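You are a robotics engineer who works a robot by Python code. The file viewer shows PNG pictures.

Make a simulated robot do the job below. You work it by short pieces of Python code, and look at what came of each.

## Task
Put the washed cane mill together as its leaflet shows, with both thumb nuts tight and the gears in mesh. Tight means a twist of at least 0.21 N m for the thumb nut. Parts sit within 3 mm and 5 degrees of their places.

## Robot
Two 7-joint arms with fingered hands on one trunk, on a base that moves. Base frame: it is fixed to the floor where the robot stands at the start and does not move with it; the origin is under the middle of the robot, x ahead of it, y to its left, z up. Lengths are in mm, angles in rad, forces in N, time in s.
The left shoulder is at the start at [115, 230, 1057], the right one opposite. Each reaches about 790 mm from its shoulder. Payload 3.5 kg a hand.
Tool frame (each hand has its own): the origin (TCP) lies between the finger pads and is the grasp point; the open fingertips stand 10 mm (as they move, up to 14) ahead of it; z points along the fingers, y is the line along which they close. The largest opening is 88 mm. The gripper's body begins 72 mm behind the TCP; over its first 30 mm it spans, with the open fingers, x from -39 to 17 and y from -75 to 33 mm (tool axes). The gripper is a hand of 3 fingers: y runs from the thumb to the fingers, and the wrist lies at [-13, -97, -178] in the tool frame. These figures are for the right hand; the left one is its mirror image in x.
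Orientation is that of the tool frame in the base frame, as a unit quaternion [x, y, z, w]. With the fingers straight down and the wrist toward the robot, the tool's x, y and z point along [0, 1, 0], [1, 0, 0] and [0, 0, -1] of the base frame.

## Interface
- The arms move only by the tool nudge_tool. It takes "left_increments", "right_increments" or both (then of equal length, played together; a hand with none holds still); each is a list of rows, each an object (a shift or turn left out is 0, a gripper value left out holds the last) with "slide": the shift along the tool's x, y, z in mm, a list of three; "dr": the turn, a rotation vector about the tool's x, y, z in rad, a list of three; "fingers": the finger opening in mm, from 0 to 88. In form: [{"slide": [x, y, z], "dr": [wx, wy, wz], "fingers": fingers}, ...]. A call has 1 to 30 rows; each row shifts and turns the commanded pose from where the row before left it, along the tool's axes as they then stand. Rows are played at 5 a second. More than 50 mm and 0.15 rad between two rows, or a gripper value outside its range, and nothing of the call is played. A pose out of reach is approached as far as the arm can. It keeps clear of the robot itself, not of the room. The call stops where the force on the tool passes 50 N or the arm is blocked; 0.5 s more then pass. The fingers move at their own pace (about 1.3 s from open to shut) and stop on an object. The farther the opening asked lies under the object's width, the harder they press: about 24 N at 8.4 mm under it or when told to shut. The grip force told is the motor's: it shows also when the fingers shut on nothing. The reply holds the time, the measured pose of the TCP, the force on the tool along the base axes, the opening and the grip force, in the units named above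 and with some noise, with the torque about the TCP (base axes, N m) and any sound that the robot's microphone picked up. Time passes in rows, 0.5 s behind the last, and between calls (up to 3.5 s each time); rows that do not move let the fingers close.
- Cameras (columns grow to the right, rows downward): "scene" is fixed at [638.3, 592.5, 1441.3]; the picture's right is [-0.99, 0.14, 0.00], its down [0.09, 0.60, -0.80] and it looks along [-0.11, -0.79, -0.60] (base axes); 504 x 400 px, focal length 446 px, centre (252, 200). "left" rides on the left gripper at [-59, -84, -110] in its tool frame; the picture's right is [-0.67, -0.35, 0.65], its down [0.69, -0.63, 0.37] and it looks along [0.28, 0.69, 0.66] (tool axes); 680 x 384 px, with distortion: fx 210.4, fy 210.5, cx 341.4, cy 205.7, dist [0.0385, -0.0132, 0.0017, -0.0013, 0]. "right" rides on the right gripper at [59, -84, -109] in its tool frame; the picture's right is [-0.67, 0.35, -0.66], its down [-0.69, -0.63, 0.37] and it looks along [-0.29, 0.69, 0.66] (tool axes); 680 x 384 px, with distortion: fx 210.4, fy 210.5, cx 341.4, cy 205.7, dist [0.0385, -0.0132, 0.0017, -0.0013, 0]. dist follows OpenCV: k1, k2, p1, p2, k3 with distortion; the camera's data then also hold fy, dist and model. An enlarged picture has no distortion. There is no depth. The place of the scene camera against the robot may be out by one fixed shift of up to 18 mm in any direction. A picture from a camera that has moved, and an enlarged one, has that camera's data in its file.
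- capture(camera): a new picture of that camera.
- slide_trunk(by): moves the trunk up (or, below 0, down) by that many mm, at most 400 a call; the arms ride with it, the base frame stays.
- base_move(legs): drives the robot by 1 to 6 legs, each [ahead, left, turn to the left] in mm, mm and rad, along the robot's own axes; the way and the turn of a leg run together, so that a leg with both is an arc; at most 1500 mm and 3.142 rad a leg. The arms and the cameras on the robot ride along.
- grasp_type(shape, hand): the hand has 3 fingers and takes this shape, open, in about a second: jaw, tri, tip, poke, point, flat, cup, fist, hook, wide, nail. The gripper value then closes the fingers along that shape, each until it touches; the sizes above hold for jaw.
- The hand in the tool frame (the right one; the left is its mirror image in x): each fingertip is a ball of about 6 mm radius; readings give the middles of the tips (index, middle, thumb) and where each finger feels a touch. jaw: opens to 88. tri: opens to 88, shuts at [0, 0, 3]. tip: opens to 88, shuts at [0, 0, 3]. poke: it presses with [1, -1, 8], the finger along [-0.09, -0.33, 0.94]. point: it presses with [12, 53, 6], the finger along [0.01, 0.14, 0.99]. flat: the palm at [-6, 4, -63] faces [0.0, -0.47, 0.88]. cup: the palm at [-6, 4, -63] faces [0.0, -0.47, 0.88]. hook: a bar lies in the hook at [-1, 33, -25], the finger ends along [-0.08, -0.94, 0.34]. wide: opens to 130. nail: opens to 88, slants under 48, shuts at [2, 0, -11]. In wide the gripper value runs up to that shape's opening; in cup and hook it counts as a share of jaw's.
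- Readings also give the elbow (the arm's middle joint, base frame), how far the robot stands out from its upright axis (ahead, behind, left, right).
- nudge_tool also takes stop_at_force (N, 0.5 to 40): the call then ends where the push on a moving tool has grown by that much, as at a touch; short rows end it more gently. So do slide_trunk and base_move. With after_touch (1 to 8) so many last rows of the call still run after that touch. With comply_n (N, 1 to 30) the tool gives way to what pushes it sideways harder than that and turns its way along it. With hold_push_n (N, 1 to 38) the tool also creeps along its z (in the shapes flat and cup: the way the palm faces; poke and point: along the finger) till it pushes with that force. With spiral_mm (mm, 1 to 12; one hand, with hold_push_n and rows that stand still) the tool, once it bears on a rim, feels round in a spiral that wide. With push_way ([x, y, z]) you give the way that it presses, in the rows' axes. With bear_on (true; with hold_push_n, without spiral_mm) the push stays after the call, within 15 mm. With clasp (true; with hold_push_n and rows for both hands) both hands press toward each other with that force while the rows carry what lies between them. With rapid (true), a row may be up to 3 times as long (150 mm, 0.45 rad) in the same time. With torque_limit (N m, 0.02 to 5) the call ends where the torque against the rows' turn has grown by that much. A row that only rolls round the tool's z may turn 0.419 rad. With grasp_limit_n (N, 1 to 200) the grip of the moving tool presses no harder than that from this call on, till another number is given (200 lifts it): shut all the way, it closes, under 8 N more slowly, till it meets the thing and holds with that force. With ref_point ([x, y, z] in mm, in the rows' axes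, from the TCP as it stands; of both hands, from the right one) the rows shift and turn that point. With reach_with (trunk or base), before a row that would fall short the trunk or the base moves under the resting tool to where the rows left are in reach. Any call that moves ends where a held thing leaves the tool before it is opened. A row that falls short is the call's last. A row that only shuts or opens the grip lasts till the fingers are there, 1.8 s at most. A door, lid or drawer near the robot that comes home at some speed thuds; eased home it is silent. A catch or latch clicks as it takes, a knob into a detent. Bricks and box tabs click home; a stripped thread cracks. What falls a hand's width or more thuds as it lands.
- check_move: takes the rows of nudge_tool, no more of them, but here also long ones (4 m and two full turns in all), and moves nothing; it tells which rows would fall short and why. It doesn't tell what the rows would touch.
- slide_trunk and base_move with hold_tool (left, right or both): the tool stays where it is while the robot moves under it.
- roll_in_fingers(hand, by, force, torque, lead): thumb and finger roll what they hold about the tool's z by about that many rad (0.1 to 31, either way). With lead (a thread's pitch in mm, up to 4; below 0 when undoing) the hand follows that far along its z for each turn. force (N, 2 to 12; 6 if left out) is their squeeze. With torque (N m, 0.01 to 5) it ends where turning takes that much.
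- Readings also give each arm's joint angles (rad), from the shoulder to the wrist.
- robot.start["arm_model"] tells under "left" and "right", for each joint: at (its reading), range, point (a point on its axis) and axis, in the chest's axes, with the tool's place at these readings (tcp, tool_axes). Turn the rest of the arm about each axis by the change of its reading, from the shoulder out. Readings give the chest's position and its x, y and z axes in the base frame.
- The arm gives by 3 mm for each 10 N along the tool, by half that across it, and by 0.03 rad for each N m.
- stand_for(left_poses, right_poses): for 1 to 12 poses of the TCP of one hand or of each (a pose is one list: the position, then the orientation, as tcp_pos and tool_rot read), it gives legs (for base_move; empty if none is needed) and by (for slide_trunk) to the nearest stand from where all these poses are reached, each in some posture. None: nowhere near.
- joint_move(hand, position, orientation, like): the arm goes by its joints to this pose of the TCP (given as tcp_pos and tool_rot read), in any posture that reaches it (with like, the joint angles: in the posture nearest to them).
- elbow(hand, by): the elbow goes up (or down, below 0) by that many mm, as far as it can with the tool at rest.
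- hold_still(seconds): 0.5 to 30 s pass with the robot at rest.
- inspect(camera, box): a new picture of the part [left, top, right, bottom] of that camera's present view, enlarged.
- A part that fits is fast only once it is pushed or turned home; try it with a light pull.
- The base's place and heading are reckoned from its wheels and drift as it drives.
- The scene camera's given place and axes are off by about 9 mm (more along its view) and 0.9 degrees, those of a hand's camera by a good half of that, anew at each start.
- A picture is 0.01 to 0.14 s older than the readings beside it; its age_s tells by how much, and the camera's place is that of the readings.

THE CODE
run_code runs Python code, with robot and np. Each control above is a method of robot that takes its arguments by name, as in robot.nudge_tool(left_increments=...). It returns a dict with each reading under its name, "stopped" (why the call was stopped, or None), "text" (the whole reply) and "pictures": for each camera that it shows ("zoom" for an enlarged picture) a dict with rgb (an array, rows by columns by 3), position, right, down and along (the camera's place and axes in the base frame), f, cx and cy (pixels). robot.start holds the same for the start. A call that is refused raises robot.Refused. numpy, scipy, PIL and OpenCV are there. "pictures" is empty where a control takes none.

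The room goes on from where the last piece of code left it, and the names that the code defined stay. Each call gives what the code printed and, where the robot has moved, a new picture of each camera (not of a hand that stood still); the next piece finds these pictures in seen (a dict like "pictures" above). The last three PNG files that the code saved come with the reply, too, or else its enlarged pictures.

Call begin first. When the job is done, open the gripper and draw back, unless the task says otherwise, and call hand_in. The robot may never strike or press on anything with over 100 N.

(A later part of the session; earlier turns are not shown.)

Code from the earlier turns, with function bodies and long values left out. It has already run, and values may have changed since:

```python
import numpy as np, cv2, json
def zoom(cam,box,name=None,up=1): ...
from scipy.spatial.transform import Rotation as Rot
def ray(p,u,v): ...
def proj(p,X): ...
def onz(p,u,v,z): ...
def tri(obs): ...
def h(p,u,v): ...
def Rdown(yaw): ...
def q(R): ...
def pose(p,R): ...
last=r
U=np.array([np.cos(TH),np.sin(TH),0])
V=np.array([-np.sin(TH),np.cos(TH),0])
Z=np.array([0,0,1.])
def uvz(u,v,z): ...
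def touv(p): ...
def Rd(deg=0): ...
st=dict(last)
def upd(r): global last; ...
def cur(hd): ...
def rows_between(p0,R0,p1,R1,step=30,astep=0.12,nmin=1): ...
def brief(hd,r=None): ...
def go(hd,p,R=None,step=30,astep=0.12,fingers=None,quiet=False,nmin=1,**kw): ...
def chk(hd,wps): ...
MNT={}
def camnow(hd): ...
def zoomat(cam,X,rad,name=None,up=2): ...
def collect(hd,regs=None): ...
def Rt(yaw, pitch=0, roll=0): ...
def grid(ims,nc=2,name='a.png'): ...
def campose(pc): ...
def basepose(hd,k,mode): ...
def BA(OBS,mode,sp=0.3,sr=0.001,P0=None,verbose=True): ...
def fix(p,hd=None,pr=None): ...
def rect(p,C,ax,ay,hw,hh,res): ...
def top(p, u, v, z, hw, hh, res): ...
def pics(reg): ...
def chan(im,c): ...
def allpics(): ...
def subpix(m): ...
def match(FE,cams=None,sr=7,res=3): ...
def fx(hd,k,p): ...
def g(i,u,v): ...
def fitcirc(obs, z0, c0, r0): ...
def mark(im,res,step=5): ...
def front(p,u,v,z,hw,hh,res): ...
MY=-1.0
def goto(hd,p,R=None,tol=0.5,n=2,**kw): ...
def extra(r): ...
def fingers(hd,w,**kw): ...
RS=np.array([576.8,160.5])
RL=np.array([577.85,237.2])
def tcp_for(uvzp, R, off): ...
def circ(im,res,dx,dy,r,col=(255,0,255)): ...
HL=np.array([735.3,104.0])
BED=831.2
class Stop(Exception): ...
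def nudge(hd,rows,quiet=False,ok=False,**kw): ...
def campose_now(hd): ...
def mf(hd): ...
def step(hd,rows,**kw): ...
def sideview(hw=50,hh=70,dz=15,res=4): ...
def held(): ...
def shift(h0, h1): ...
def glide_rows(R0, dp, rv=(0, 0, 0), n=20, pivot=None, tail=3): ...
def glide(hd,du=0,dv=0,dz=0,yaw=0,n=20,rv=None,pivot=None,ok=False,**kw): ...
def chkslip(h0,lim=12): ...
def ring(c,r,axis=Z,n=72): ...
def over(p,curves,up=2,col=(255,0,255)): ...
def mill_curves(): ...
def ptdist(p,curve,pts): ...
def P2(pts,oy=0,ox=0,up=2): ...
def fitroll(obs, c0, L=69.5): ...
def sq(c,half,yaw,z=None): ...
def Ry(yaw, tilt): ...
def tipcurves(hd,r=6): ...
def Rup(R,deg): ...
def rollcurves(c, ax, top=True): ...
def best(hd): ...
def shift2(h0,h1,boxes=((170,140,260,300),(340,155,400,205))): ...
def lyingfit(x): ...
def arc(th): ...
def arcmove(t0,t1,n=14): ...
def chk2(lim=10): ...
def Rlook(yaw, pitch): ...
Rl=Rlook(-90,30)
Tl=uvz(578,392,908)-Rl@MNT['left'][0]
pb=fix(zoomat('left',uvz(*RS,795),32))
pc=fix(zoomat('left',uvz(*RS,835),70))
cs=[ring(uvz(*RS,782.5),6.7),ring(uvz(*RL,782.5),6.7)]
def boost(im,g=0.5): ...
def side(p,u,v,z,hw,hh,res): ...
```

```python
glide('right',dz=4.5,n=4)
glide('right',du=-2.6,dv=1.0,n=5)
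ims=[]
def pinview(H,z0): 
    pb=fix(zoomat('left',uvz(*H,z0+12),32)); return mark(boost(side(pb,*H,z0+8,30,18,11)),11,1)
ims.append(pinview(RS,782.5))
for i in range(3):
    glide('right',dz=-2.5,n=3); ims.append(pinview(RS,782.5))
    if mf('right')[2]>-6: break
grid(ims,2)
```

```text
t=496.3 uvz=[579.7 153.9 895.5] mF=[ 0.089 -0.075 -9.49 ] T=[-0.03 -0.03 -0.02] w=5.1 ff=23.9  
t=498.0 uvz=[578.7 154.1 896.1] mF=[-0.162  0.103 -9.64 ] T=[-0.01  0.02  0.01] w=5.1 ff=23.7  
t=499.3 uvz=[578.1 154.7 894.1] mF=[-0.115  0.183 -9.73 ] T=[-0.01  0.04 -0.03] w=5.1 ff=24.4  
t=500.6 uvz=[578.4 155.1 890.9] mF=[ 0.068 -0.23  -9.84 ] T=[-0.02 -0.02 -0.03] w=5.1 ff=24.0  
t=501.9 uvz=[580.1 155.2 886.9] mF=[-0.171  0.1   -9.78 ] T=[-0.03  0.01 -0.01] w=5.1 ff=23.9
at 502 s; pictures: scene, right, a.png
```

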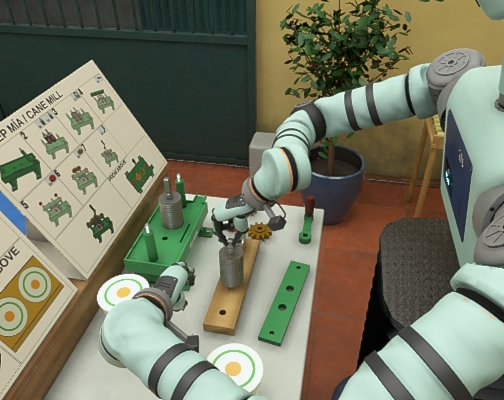

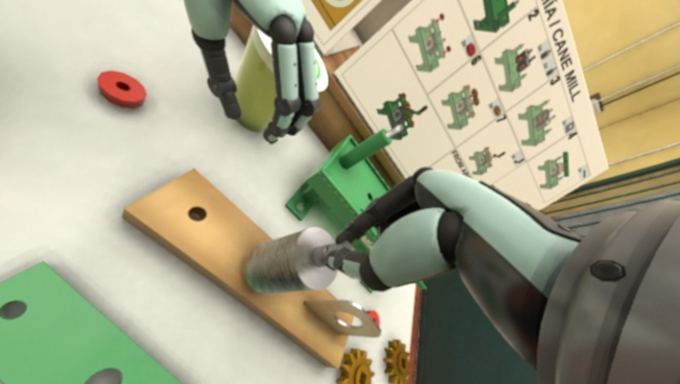

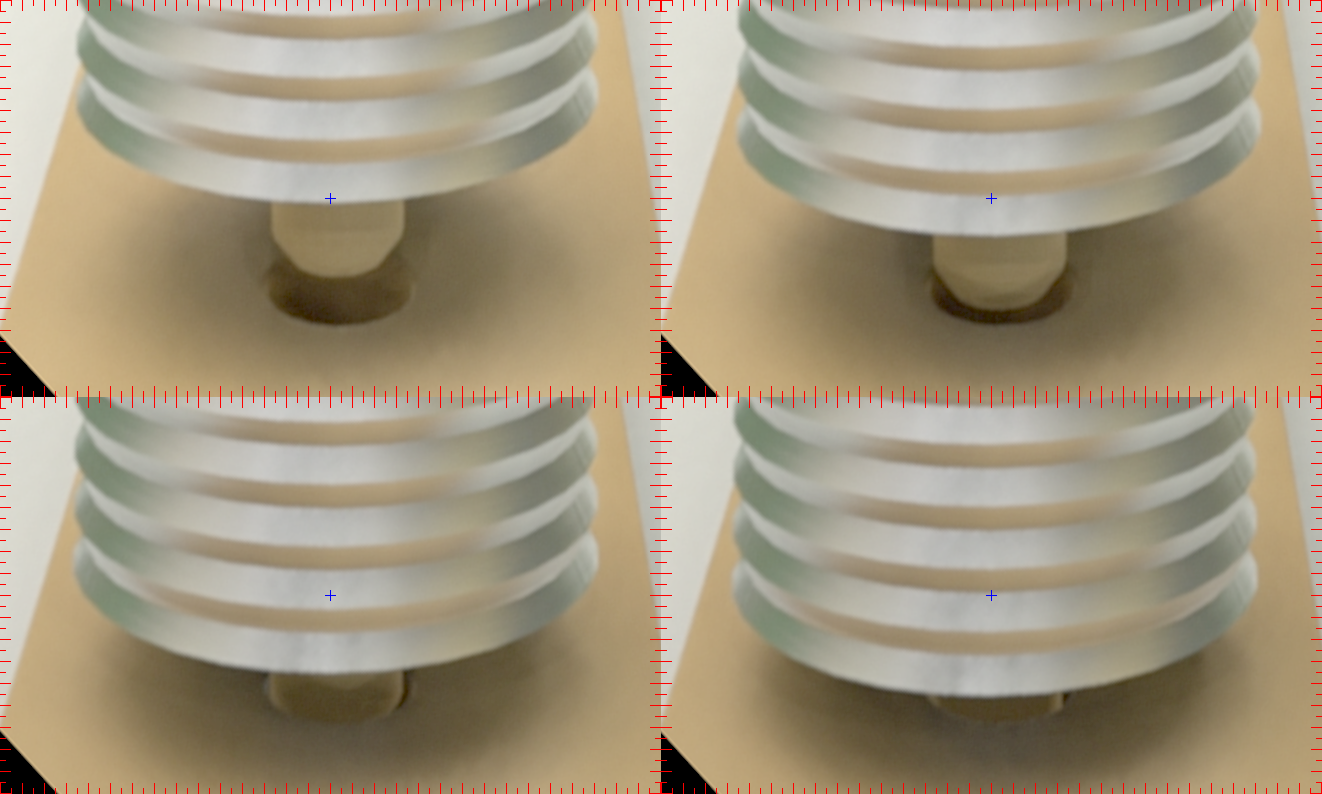

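```python
rv=Rot.from_matrix(Rt(MY)@cur('right')[1].T).as_rotvec()
glide('right',du=-1.2,dv=8,dz=-2.5,rv=rv,pivot=(0.8,0,2.5),n=12)
for i in range(7):
    glide('right',dz=-2.2,n=3)
    if mf('right')[2]>-2: break
a_=pinview(RS,782.5)
step('right',[{'fingers':26},{},{},{}])
upd(robot.hold_still(seconds=1))
pt,R_=cur('right'); pa=fix(zoomat('right',pt-Z*15,42))
cs=[ring(uvz(*RS,852.7),23.9),sq(uvz(*RS,884.5),4,MY)]+tipcurves('right')
grid([over(pa,cs),a_],1); print(touv(best('right')),st['right_fingertips'])
```

```text
t=505.0 uvz=[578.  163.7 886.4] mF=[  0.602  -0.746 -10.24 ] T=[-0.   -0.05  0.02] w=4.9 ff=24.2  
t=506.3 uvz=[578.4 162.6 884.5] mF=[ 0.006 -0.389 -9.65 ] T=[-0.04 -0.04 -0.03] w=4.9 ff=23.8  
t=507.6 uvz=[578.8 162.2 882.3] mF=[-0.199 -0.099 -9.72 ] T=[-0.06 -0.    0.01] w=4.9 ff=23.7  
t=508.9 uvz=[576.8 162.8 879.6] mF=[ 0.095  0.465 -7.14 ] T=[-0.01 -0.03 -0.02] w=4.9 ff=24.4  
t=510.2 uvz=[577.4 162.  879.2] mF=[-0.759  1.548 -2.04 ] T=[-0.02 -0.05  0.02] w=4.9 ff=23.8  
t=511.5 uvz=[577.2 165.1 878.1] mF=[-1.64   1.903  0.55 ] T=[-0.03 -0.04  0.02] w=4.9 ff=24.4  
t=514.8 uvz=[576.2 163.3 880.5] mF=[ 0.008  0.161 -1.43 ] T=[ 0.01 -0.03  0.  ] w=24.4 ff=0.0  
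[576.859 163.059 880.412] [[0.4, 19.2, 3.6], [-6.6, -3.1, -40.0], [0.2, -19.9, 1.9]]
at 516 s; pictures: scene, right, a.png
```

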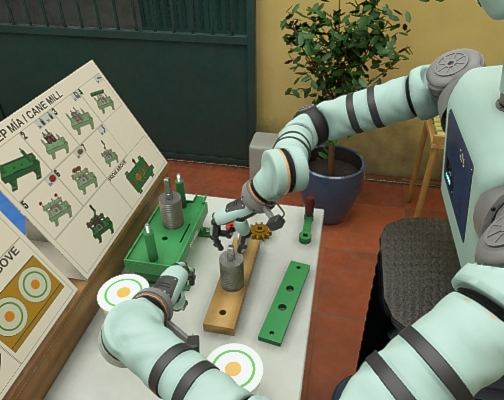

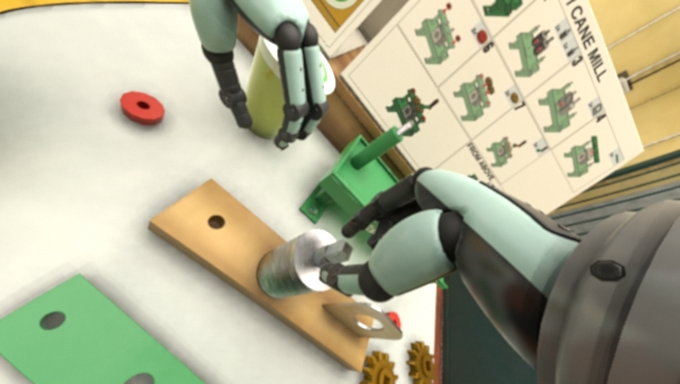

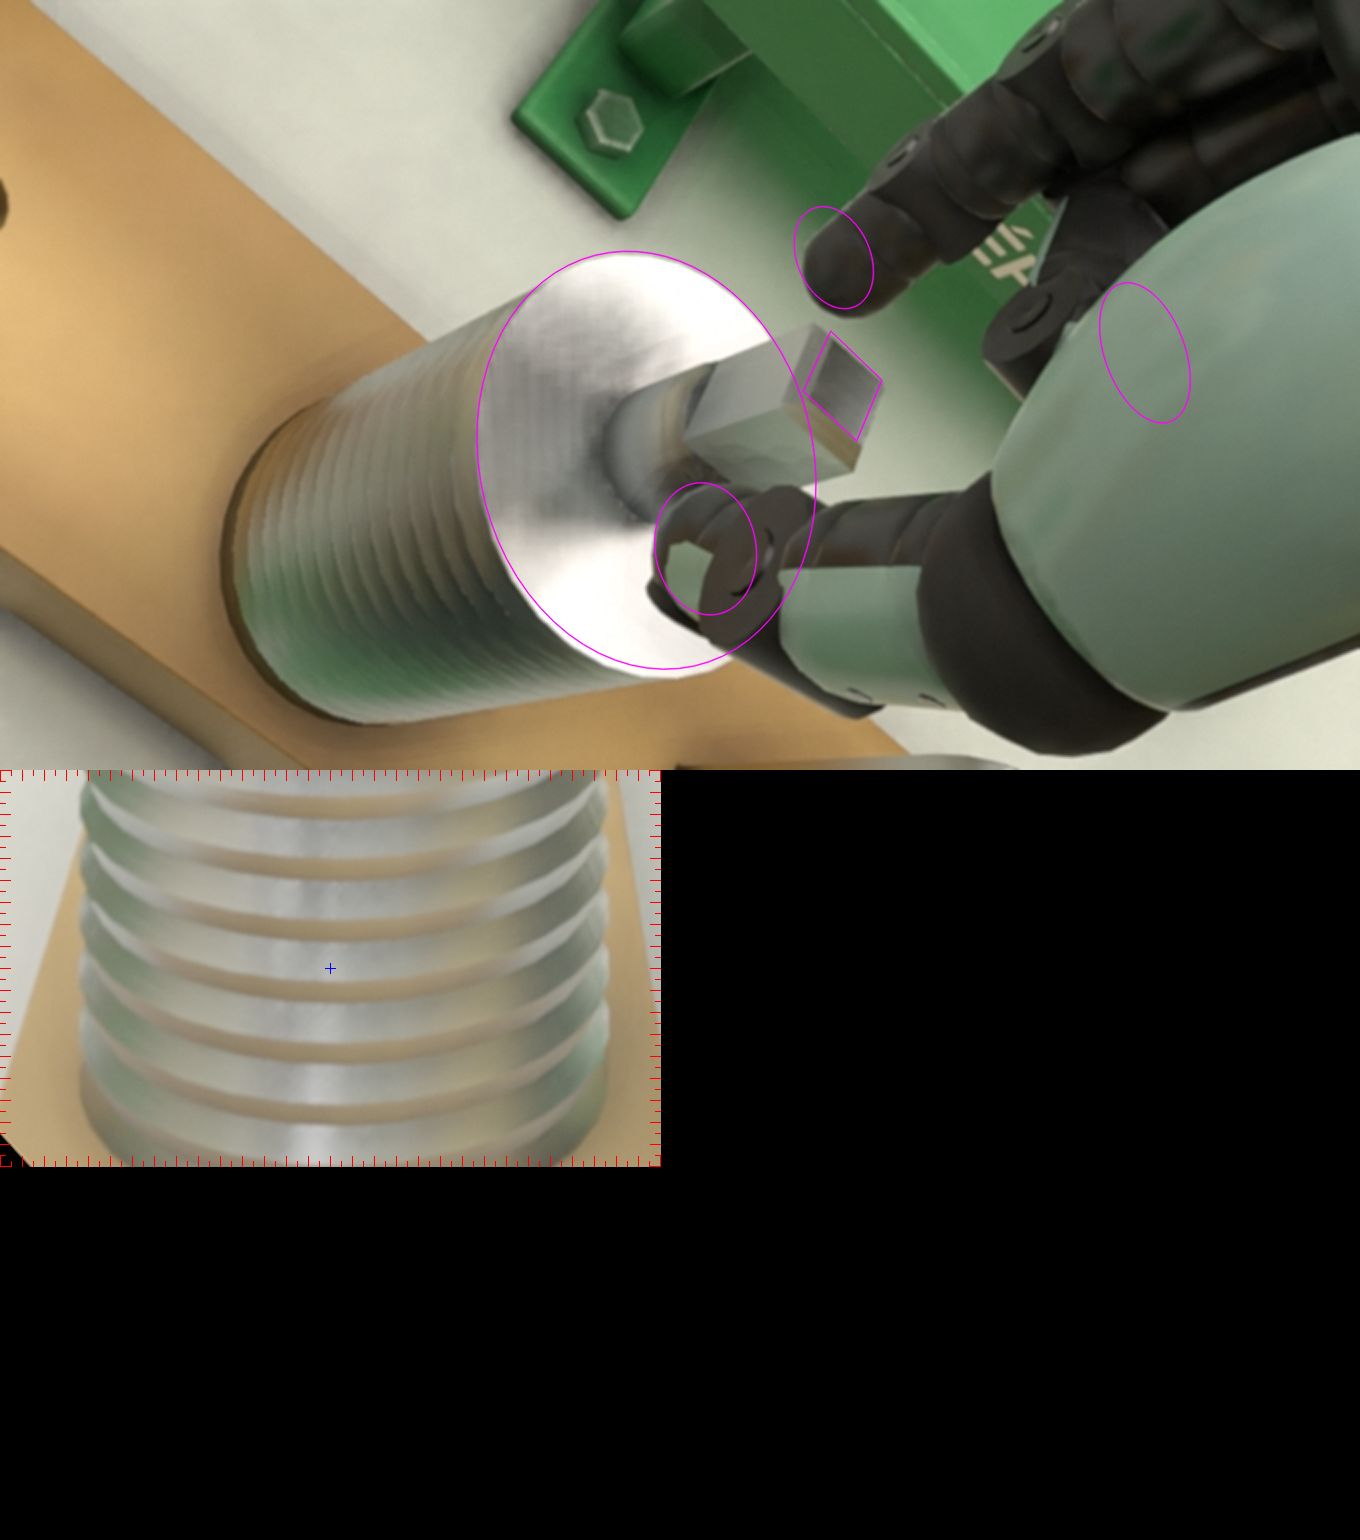

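```python
Rl=Rlook(-48,30); Tl=uvz(535,310,948)-Rl@MNT['left'][0]; print(touv(Tl))
chk('left',[(cur('left')[0]+Z*60,cur('left')[1]),(Tl+Z*20,Rl),(Tl,Rl)])
glide('left',dz=60,dv=10,n=8)
go('left',Tl+Z*20,Rl,step=12,astep=0.06); go('left',Tl,Rl,step=10)
pl=fix(zoomat('left',uvz(*HL,850),70))
p=touv(best('right')); print(p)
glide('right',du=576.6-p[0],dv=159.6-p[1],dz=876.3-p[2],n=5)
pt,R_=cur('right'); print(touv(best('right')))
pa=fix(zoomat('right',pt-Z*15,42))
cs=[ring(uvz(*RS,852.7),23.9),sq(uvz(*RS,884.5),4,MY)]
grid([over(pa,cs+tipcurves('right')),over(pl,mill_curves())],1)
```

```text
[663.67  253.064 895.318]
every row is in reach
left fingertips at the last pose, as now bent (base frame): [[714.0, 7.0, 903.0], [727.0, 11.0, 904.0], [705.0, 39.0, 886.0]]
t=518.1 uvz=[635.2 271.9 916.3] mF=[ 0.066 -0.009  0.13 ] T=[-0.01 -0.01 -0.02] w=24.6 ff=0.0  
t=521.2 left uvz=[664.9 254.6 915.4] yaw=-47.5 tilt=[ 19.1 -21.5] F=[ 0.4  0.  -0.6] T=[-0.02 -0.03 -0.02] w=24.6 ff=0.1 stop=None
t=522.4 left uvz=[663.4 253.5 895.1] yaw=-48.4 tilt=[ 19.4 -21.1] F=[-0.1 -0.4 -0.5] T=[ 0.02  0.05 -0.01] w=24.6 ff=0.1 stop=None
[576.787 163.132 880.521]
t=524.1 uvz=[577.5 160.1 872.5] mF=[ 0.109 -0.195  0.31 ] T=[-0.02 -0.02 -0.01] w=24.4 ff=0.1  
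[577.33  160.114 871.985]
at 524 s; pictures: scene, right, left, a.png
```

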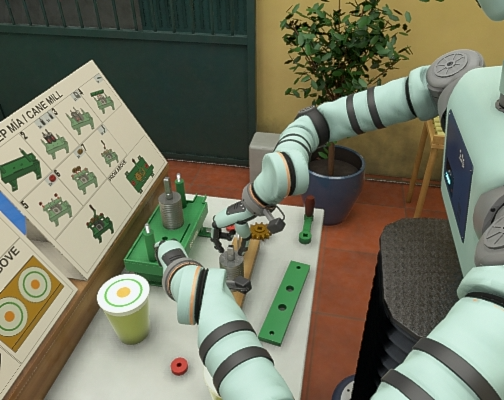

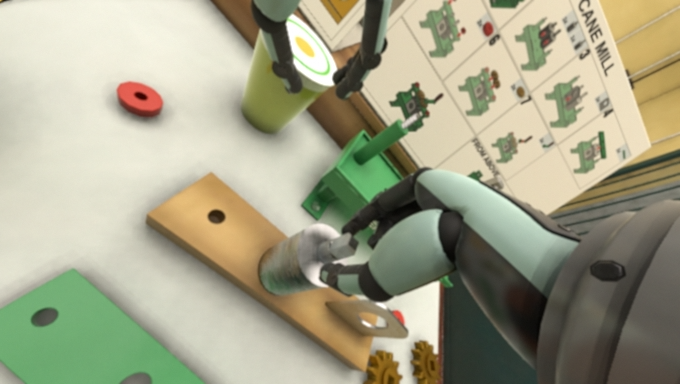

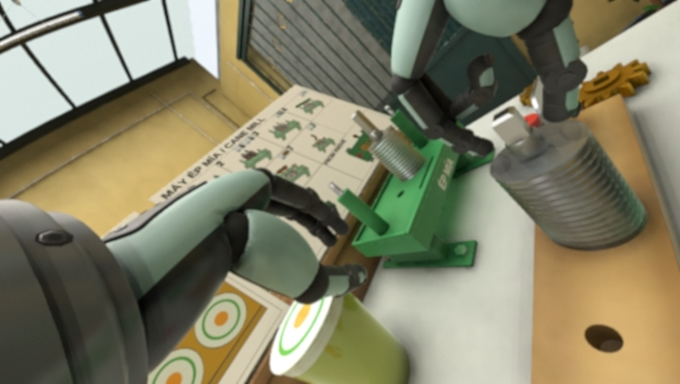

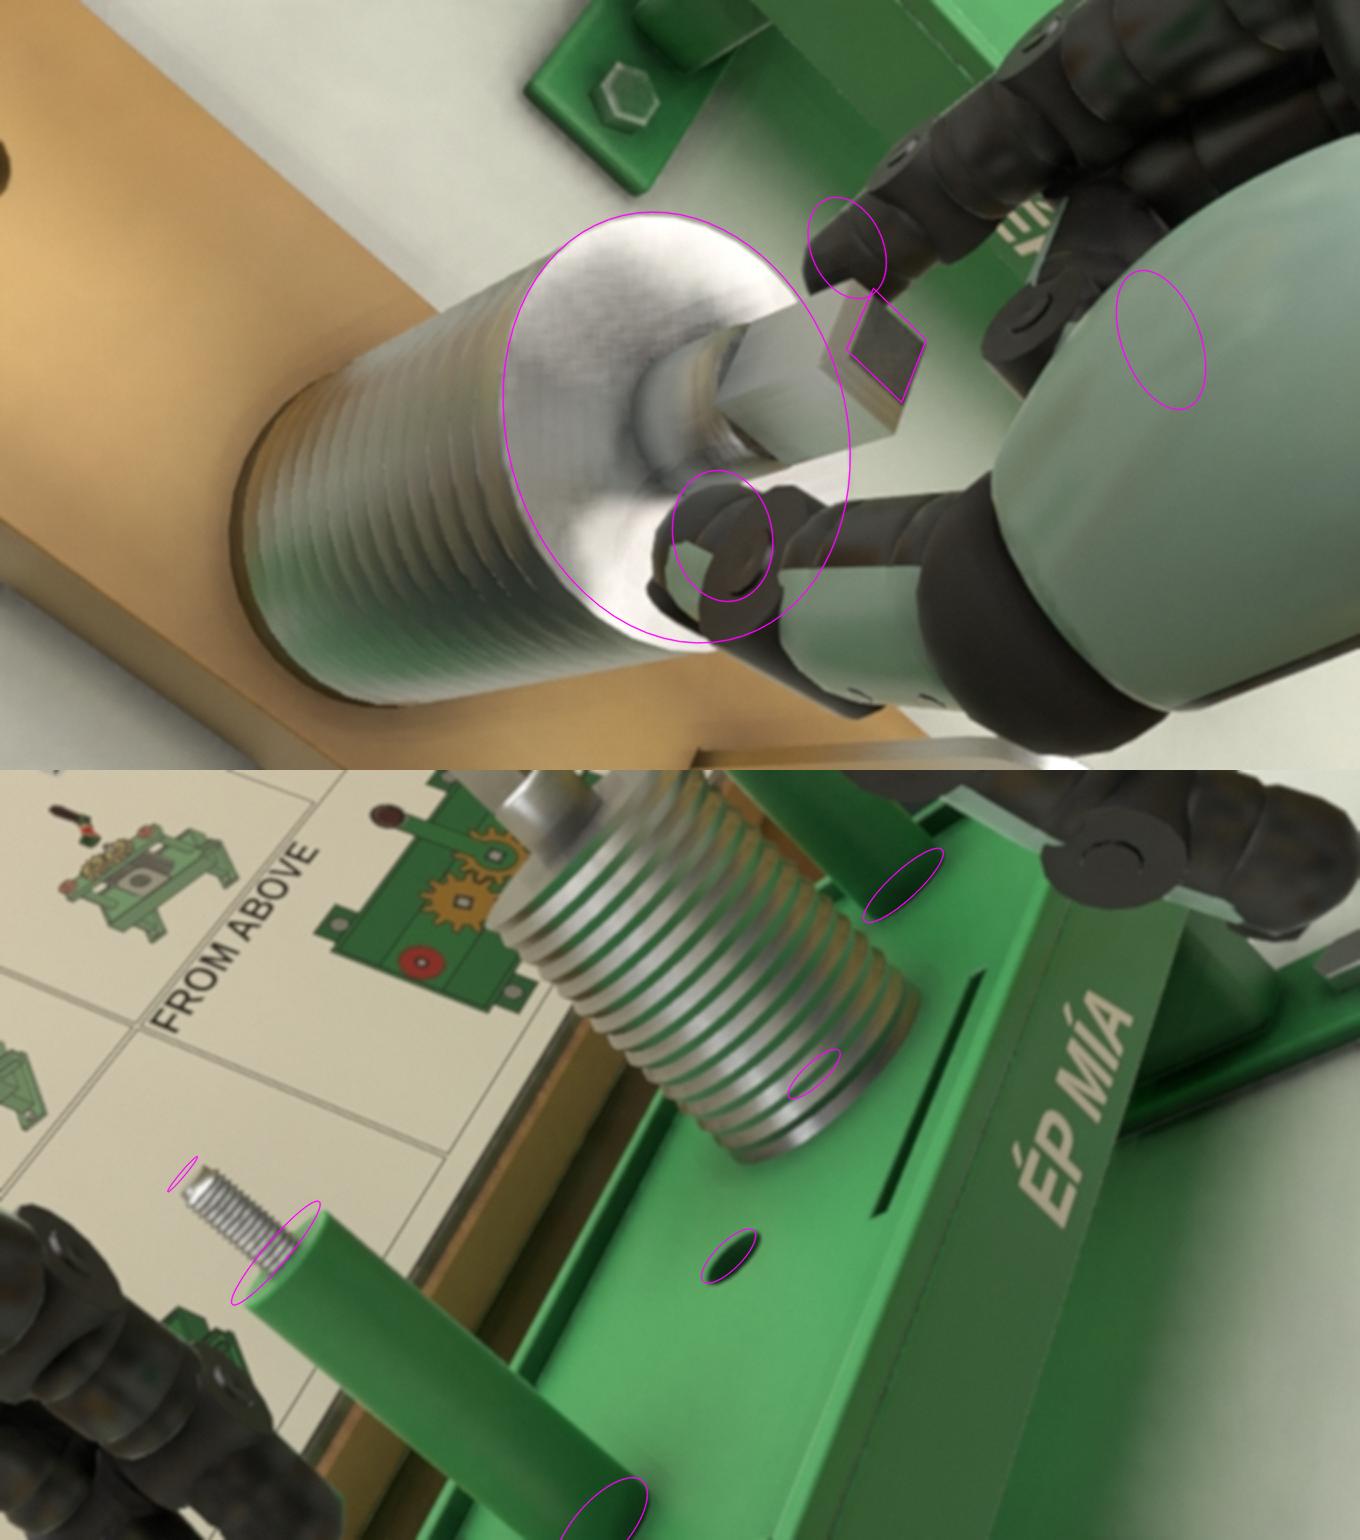

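```python
glide('right',du=-0.8,dv=-0.2,dz=4,n=4); print(touv(best('right')))
step('right',[{'fingers':15},{},{}])
r=step('right',[{'fingers':0},{},{},{}]); print(r.get('right_touch'),r['right_fingertips'])
for i in range(3): r=glide('right',dz=3,n=3)
r=glide('right',dz=18,n=10); print(r.get('right_touch'))
h0=held()
pt,R_=cur('right'); ptb=best('right')
pa=fix(zoomat('right',pt-Z*40,52)); pb=fix(zoomat('left',pt-Z*45,65))
rc=uvz(*RS,ptb[2]-58.5)
cs=rollcurves(rc,Z)+[sq(rc+Z*66,4,MY)]
grid([over(pa,cs),over(pb,cs)],1)
```

```text
t=525.6 uvz=[577.2 158.7 874.9] mF=[0.122 0.168 0.16 ] T=[-0.01  0.01 -0.01] w=24.4 ff=0.1  
[577.506 159.22  875.169]
t=526.8 uvz=[575.1 158.9 875.9] mF=[ 0.045 -0.101 -0.2  ] T=[-0.01  0.02  0.03] w=14.9 ff=0.1  
t=528.1 uvz=[575.2 159.  875.4] mF=[ 0.002 -0.285  0.11 ] T=[ 0.01 -0.02  0.  ] w=6.4 ff=24.0  
[[1.1, 5.5, 2.8], None, [-0.1, -5.6, 2.7]] [[1.4, 9.0, 2.8], [-6.9, -2.6, -45.5], [-0.2, -7.8, 2.0]]
t=529.5 uvz=[575.5 159.2 876.3] mF=[ 0.494 -0.117 -7.06 ] T=[-0.03 -0.01  0.  ] w=6.4 ff=24.3  
t=530.7 uvz=[575.7 158.2 877.4] mF=[-0.318  0.219 -9.99 ] T=[0.02 0.02 0.  ] w=6.4 ff=24.1  
t=532.0 uvz=[576.4 160.1 881.7] mF=[ 0.148  0.029 -9.91 ] T=[-0.01  0.01  0.  ] w=6.4 ff=24.4  
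t=534.7 uvz=[576.9 159.  901.9] mF=[ 0.127 -0.062 -9.52 ] T=[-0.01 -0.03 -0.01] w=6.3 ff=23.9  
[[0.5, 5.9, 2.7], None, [-0.4, -5.9, 2.1]]
at 535 s; pictures: scene, right, a.png
```

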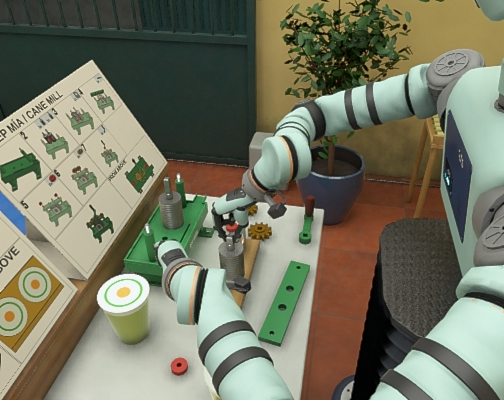

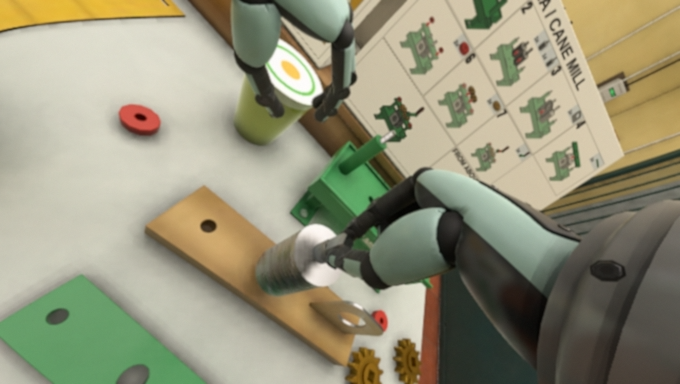

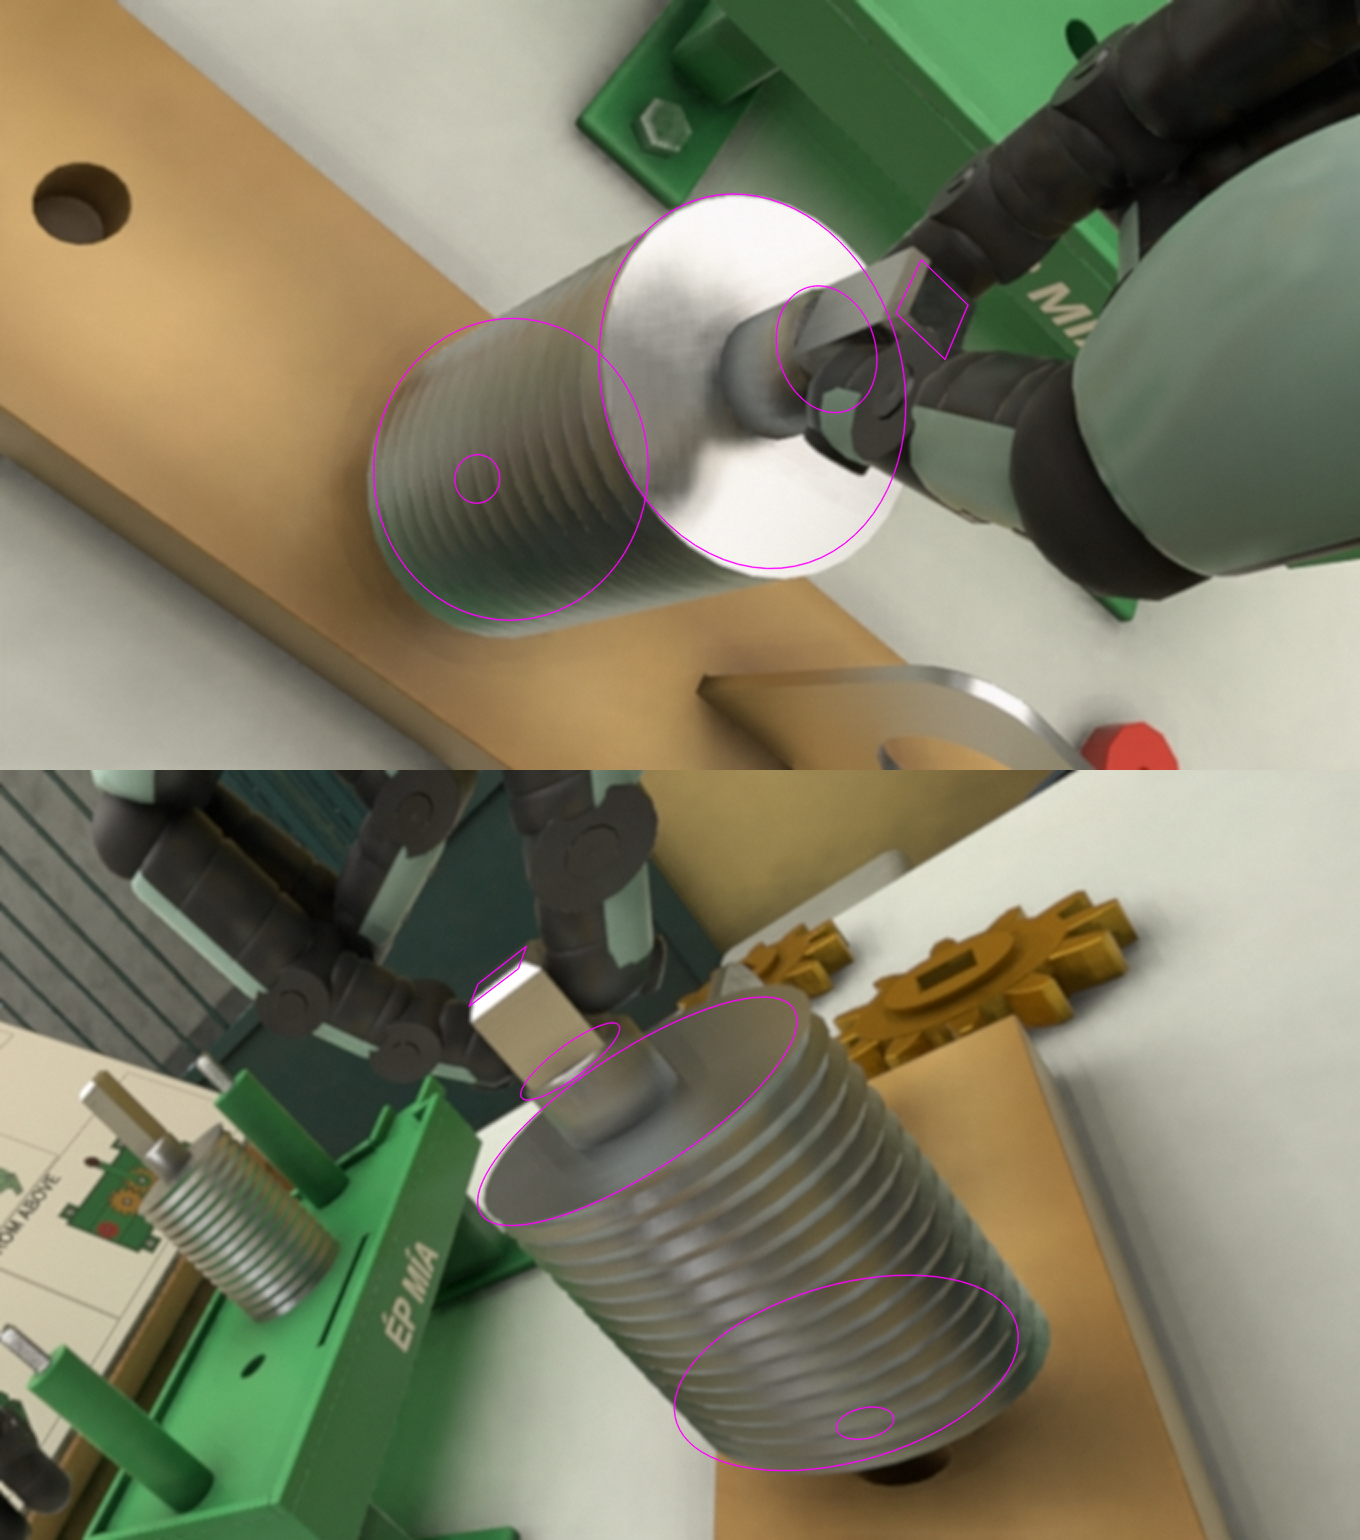

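```python
BX=((200,130,290,300),(255,200,310,260))
def chk2(lim=10):
    s_=shift2(h0,held(),BX); print('    slip',s_,last.get('right_touch'))
    if s_[1] is None or np.hypot(*s_[1][:2])>lim: raise Stop('slip')
glide('right',du=58,dv=-35,yaw=15,n=26); chk2()
glide('right',dz=49,n=18); chk2()
p=touv(best('right'))
glide('right',du=735.3-p[0],dv=106-p[1],n=27); chk2()
brief('right')
pt,R_=cur('right'); ptb=best('right'); print(touv(ptb))
pa=fix(zoomat('right',pt-Z*60,70)); pb=fix(zoomat('left',uvz(*HL,855),45))
rc=uvz(*HL,ptb[2]-58)
cs=rollcurves(rc,Z)+[sq(rc+Z*66,4,MY+15)]+mill_curves()
grid([over(pa,cs),over(pb,cs)],1)
```

```text
t=540.6 uvz=[635.5 123.7 902.7] mF=[ 0.006 -0.019 -9.87 ] T=[ 0.   -0.03 -0.04] w=6.3 ff=23.8  
    slip [(0.4, 2.1, 0.88), (0.9, 0.8, 0.98)] [[0.9, 6.6, 3.3], None, [0.5, -4.8, 2.3]]
t=544.9 uvz=[633.9 121.8 950.7] mF=[ -0.312   0.295 -10.21 ] T=[-0.01 -0.01 -0.02] w=6.3 ff=24.3  
    slip [(-0.0, 2.4, 0.94), (0.7, 1.4, 0.97)] [[0.6, 6.1, 2.9], None, [-0.1, -5.4, 1.8]]
t=551.6 uvz=[734.9 107.6 951. ] mF=[ 0.129  0.055 -9.79 ] T=[-0.01  0.03 -0.02] w=6.3 ff=23.9  
    slip [(-1.3, 3.0, 0.9), (0.4, 1.2, 0.97)] [[1.2, 5.7, 3.1], None, [1.2, -4.3, 2.7]]
t=551.6 right uvz=[734.9 107.6 951. ] yaw=13.8 tilt=[0.2 0.4] F=[ 0.6 -0.5 -9.7] T=[-0.01  0.03 -0.02] w=6.3 ff=23.9 stop=None
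[735.638 108.622 951.537]
at 552 s; pictures: scene, right, a.png
```

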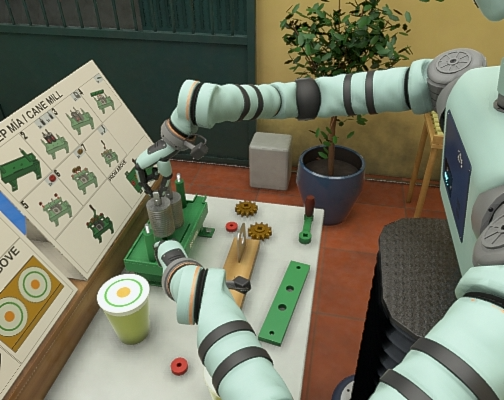

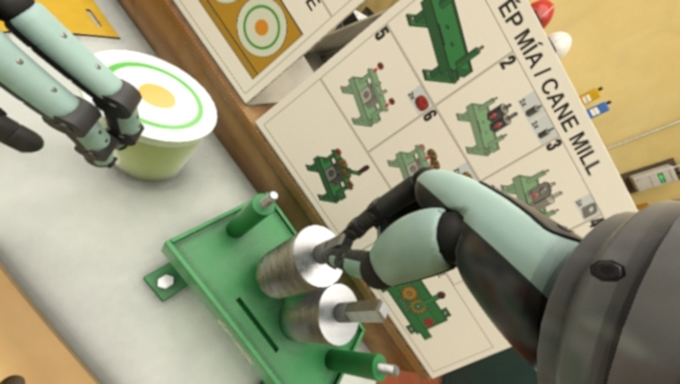

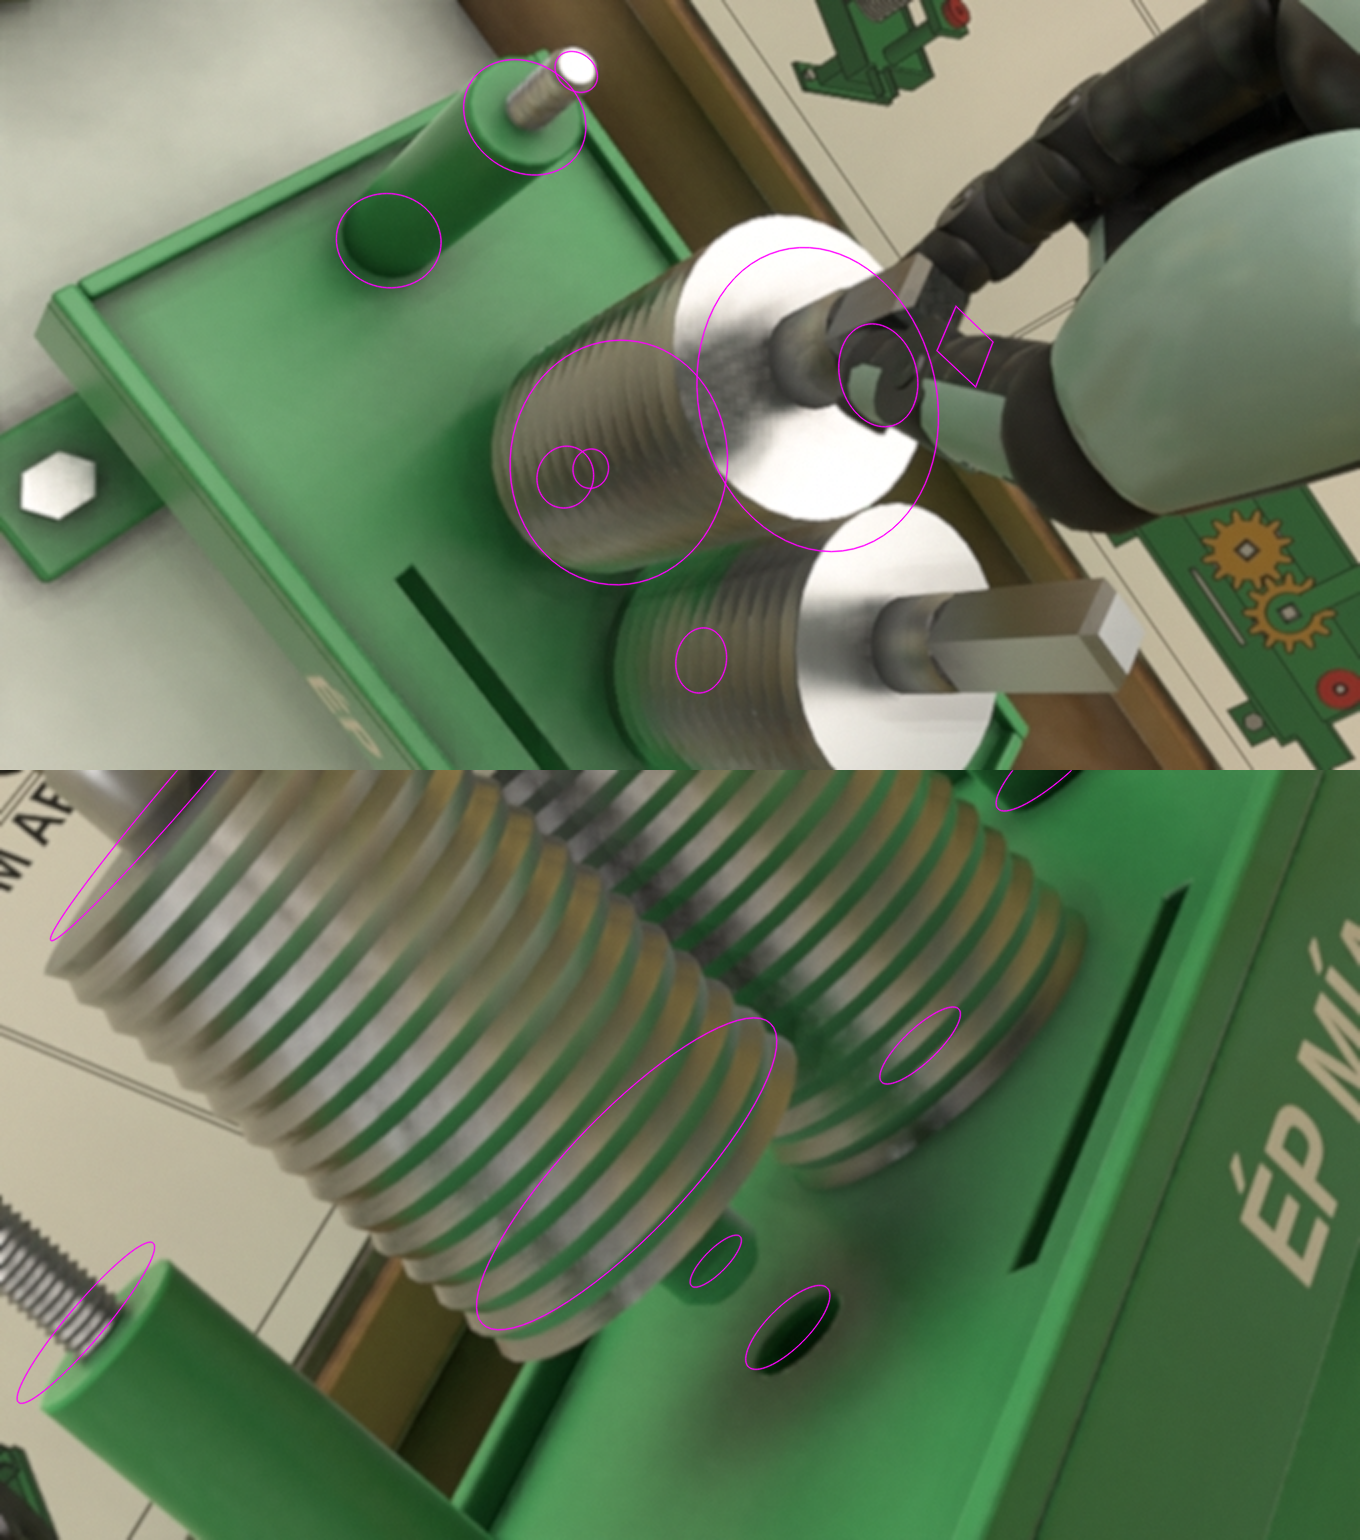

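```python
glide('right',du=2.0,dv=-4.2,dz=-7,rv=V*(-0.012),pivot=(0,0,2.5),n=10)
def facing(p,X,hw,hh,res):
    d=X-p['position']; d[2]=0; d/=np.linalg.norm(d); return rect(p,X,np.cross(d,Z),-Z,hw,hh,res)[0]
def pinview2(H,z0):
    pb=fix(zoomat('left',uvz(*H,z0+10),30)); return mark(boost(facing(pb,uvz(*H,z0+6),30,16,11),0.7),11,1),mark(boost(top(pb,*H,z0,16,16,11),0.7),11,1)
pt,R_=cur('right'); ptb=best('right'); print(touv(ptb))
pa=fix(zoomat('right',pt-Z*60,70))
rc=uvz(*HL,ptb[2]-58.5)
cs=rollcurves(rc,Z)+[sq(rc+Z*66,4,MY+15)]+mill_curves()
grid([over(pa,cs)],1); grid(list(pinview2(HL,BED)),2,'b.png')
```

```text
t=554.3 uvz=[737.7 103.2 945.3] mF=[-0.307 -0.03  -9.59 ] T=[-0.02  0.03  0.  ] w=6.3 ff=24.2  
[737.048 103.579 945.539]
at 554 s; pictures: scene, right, a.png, b.png
```

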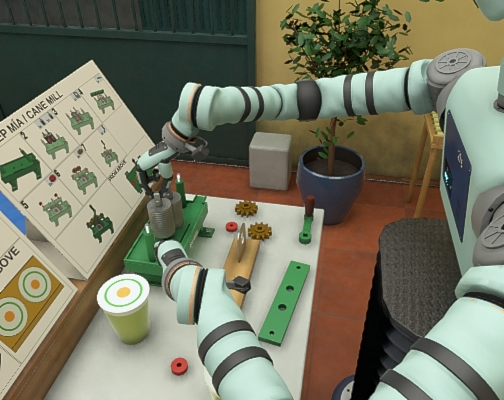

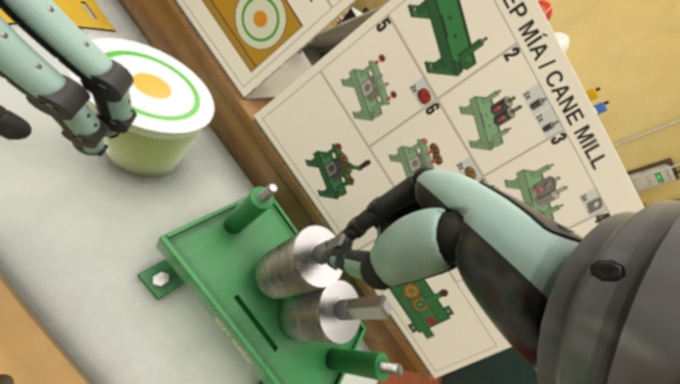

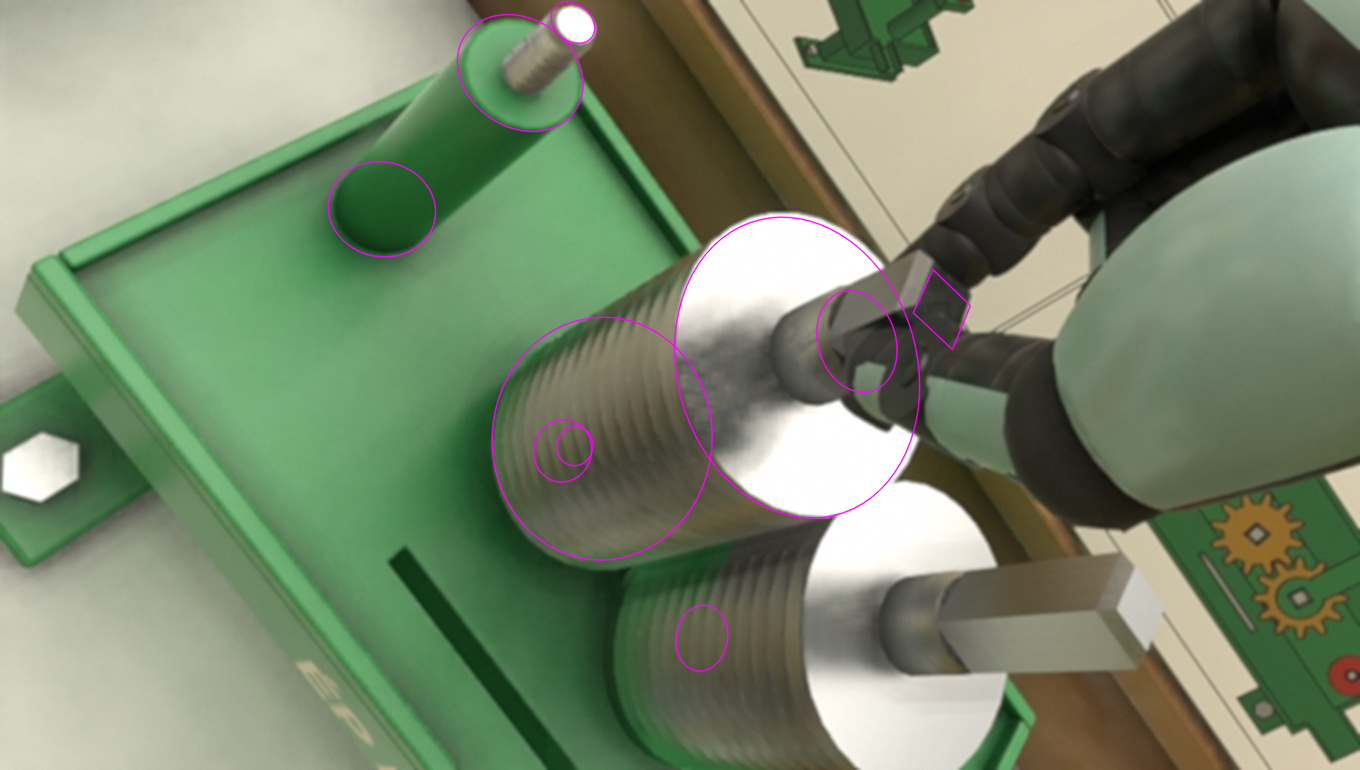

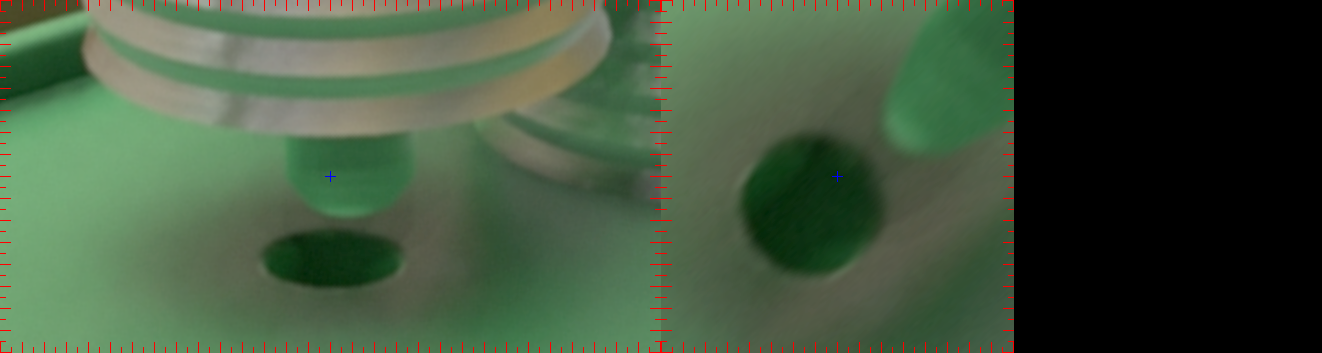

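```python
glide('right',du=0.6,dv=1.6,dz=-3,n=5)
ims=[pinview2(HL,BED)[0]]
for i in range(10):
    glide('right',dz=-2.3,du=(-0.5 if i in(3,4) else 0),n=3)
    if i in(0,1,2): ims.append(pinview2(HL,BED)[0])
    if mf('right')[2]>-3: break
grid(ims,2)
```

```text
t=556.0 uvz=[737.6 104.  940.9] mF=[  0.115  -0.151 -10.11 ] T=[-0.02 -0.03  0.02] w=6.3 ff=24.5  
t=557.3 uvz=[738.5 103.3 938.4] mF=[-0.416  0.26  -9.53 ] T=[-0.03  0.01  0.01] w=6.3 ff=23.8  
t=558.6 uvz=[737.1 104.  937.2] mF=[ 0.144  0.197 -9.9  ] T=[-0.02 -0.01  0.01] w=6.3 ff=23.7  
t=559.9 uvz=[739.1 103.7 933.4] mF=[-0.176  0.268 -9.78 ] T=[ 0.02 -0.02  0.03] w=6.3 ff=23.9  
t=561.2 uvz=[737.1 104.5 932.4] mF=[ 0.229 -0.176 -9.8  ] T=[-0.01  0.01 -0.02] w=6.3 ff=23.8  
t=562.5 uvz=[736.4 103.  928.6] mF=[  0.126   0.064 -10.03 ] T=[-0.03 -0.   -0.02] w=6.3 ff=24.7  
t=563.8 uvz=[737.4 102.9 927. ] mF=[ 0.155 -0.053 -9.95 ] T=[-0.02  0.    0.03] w=6.3 ff=24.3  
t=565.1 uvz=[736.6 103.6 926.4] mF=[ 0.103 -0.768 -6.51 ] T=[ 0.01 -0.02 -0.02] w=6.6 ff=24.1  
t=566.4 uvz=[736.1 103.5 926.1] mF=[-0.162 -1.418 -4.11 ] T=[ 0.01 -0.03 -0.02] w=6.6 ff=23.5  
t=567.7 uvz=[736.6 102.9 923.9] mF=[ 0.241 -2.105  0.59 ] T=[-0.   -0.02  0.  ] w=6.6 ff=23.9
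at 568 s; pictures: scene, right, a.png
```

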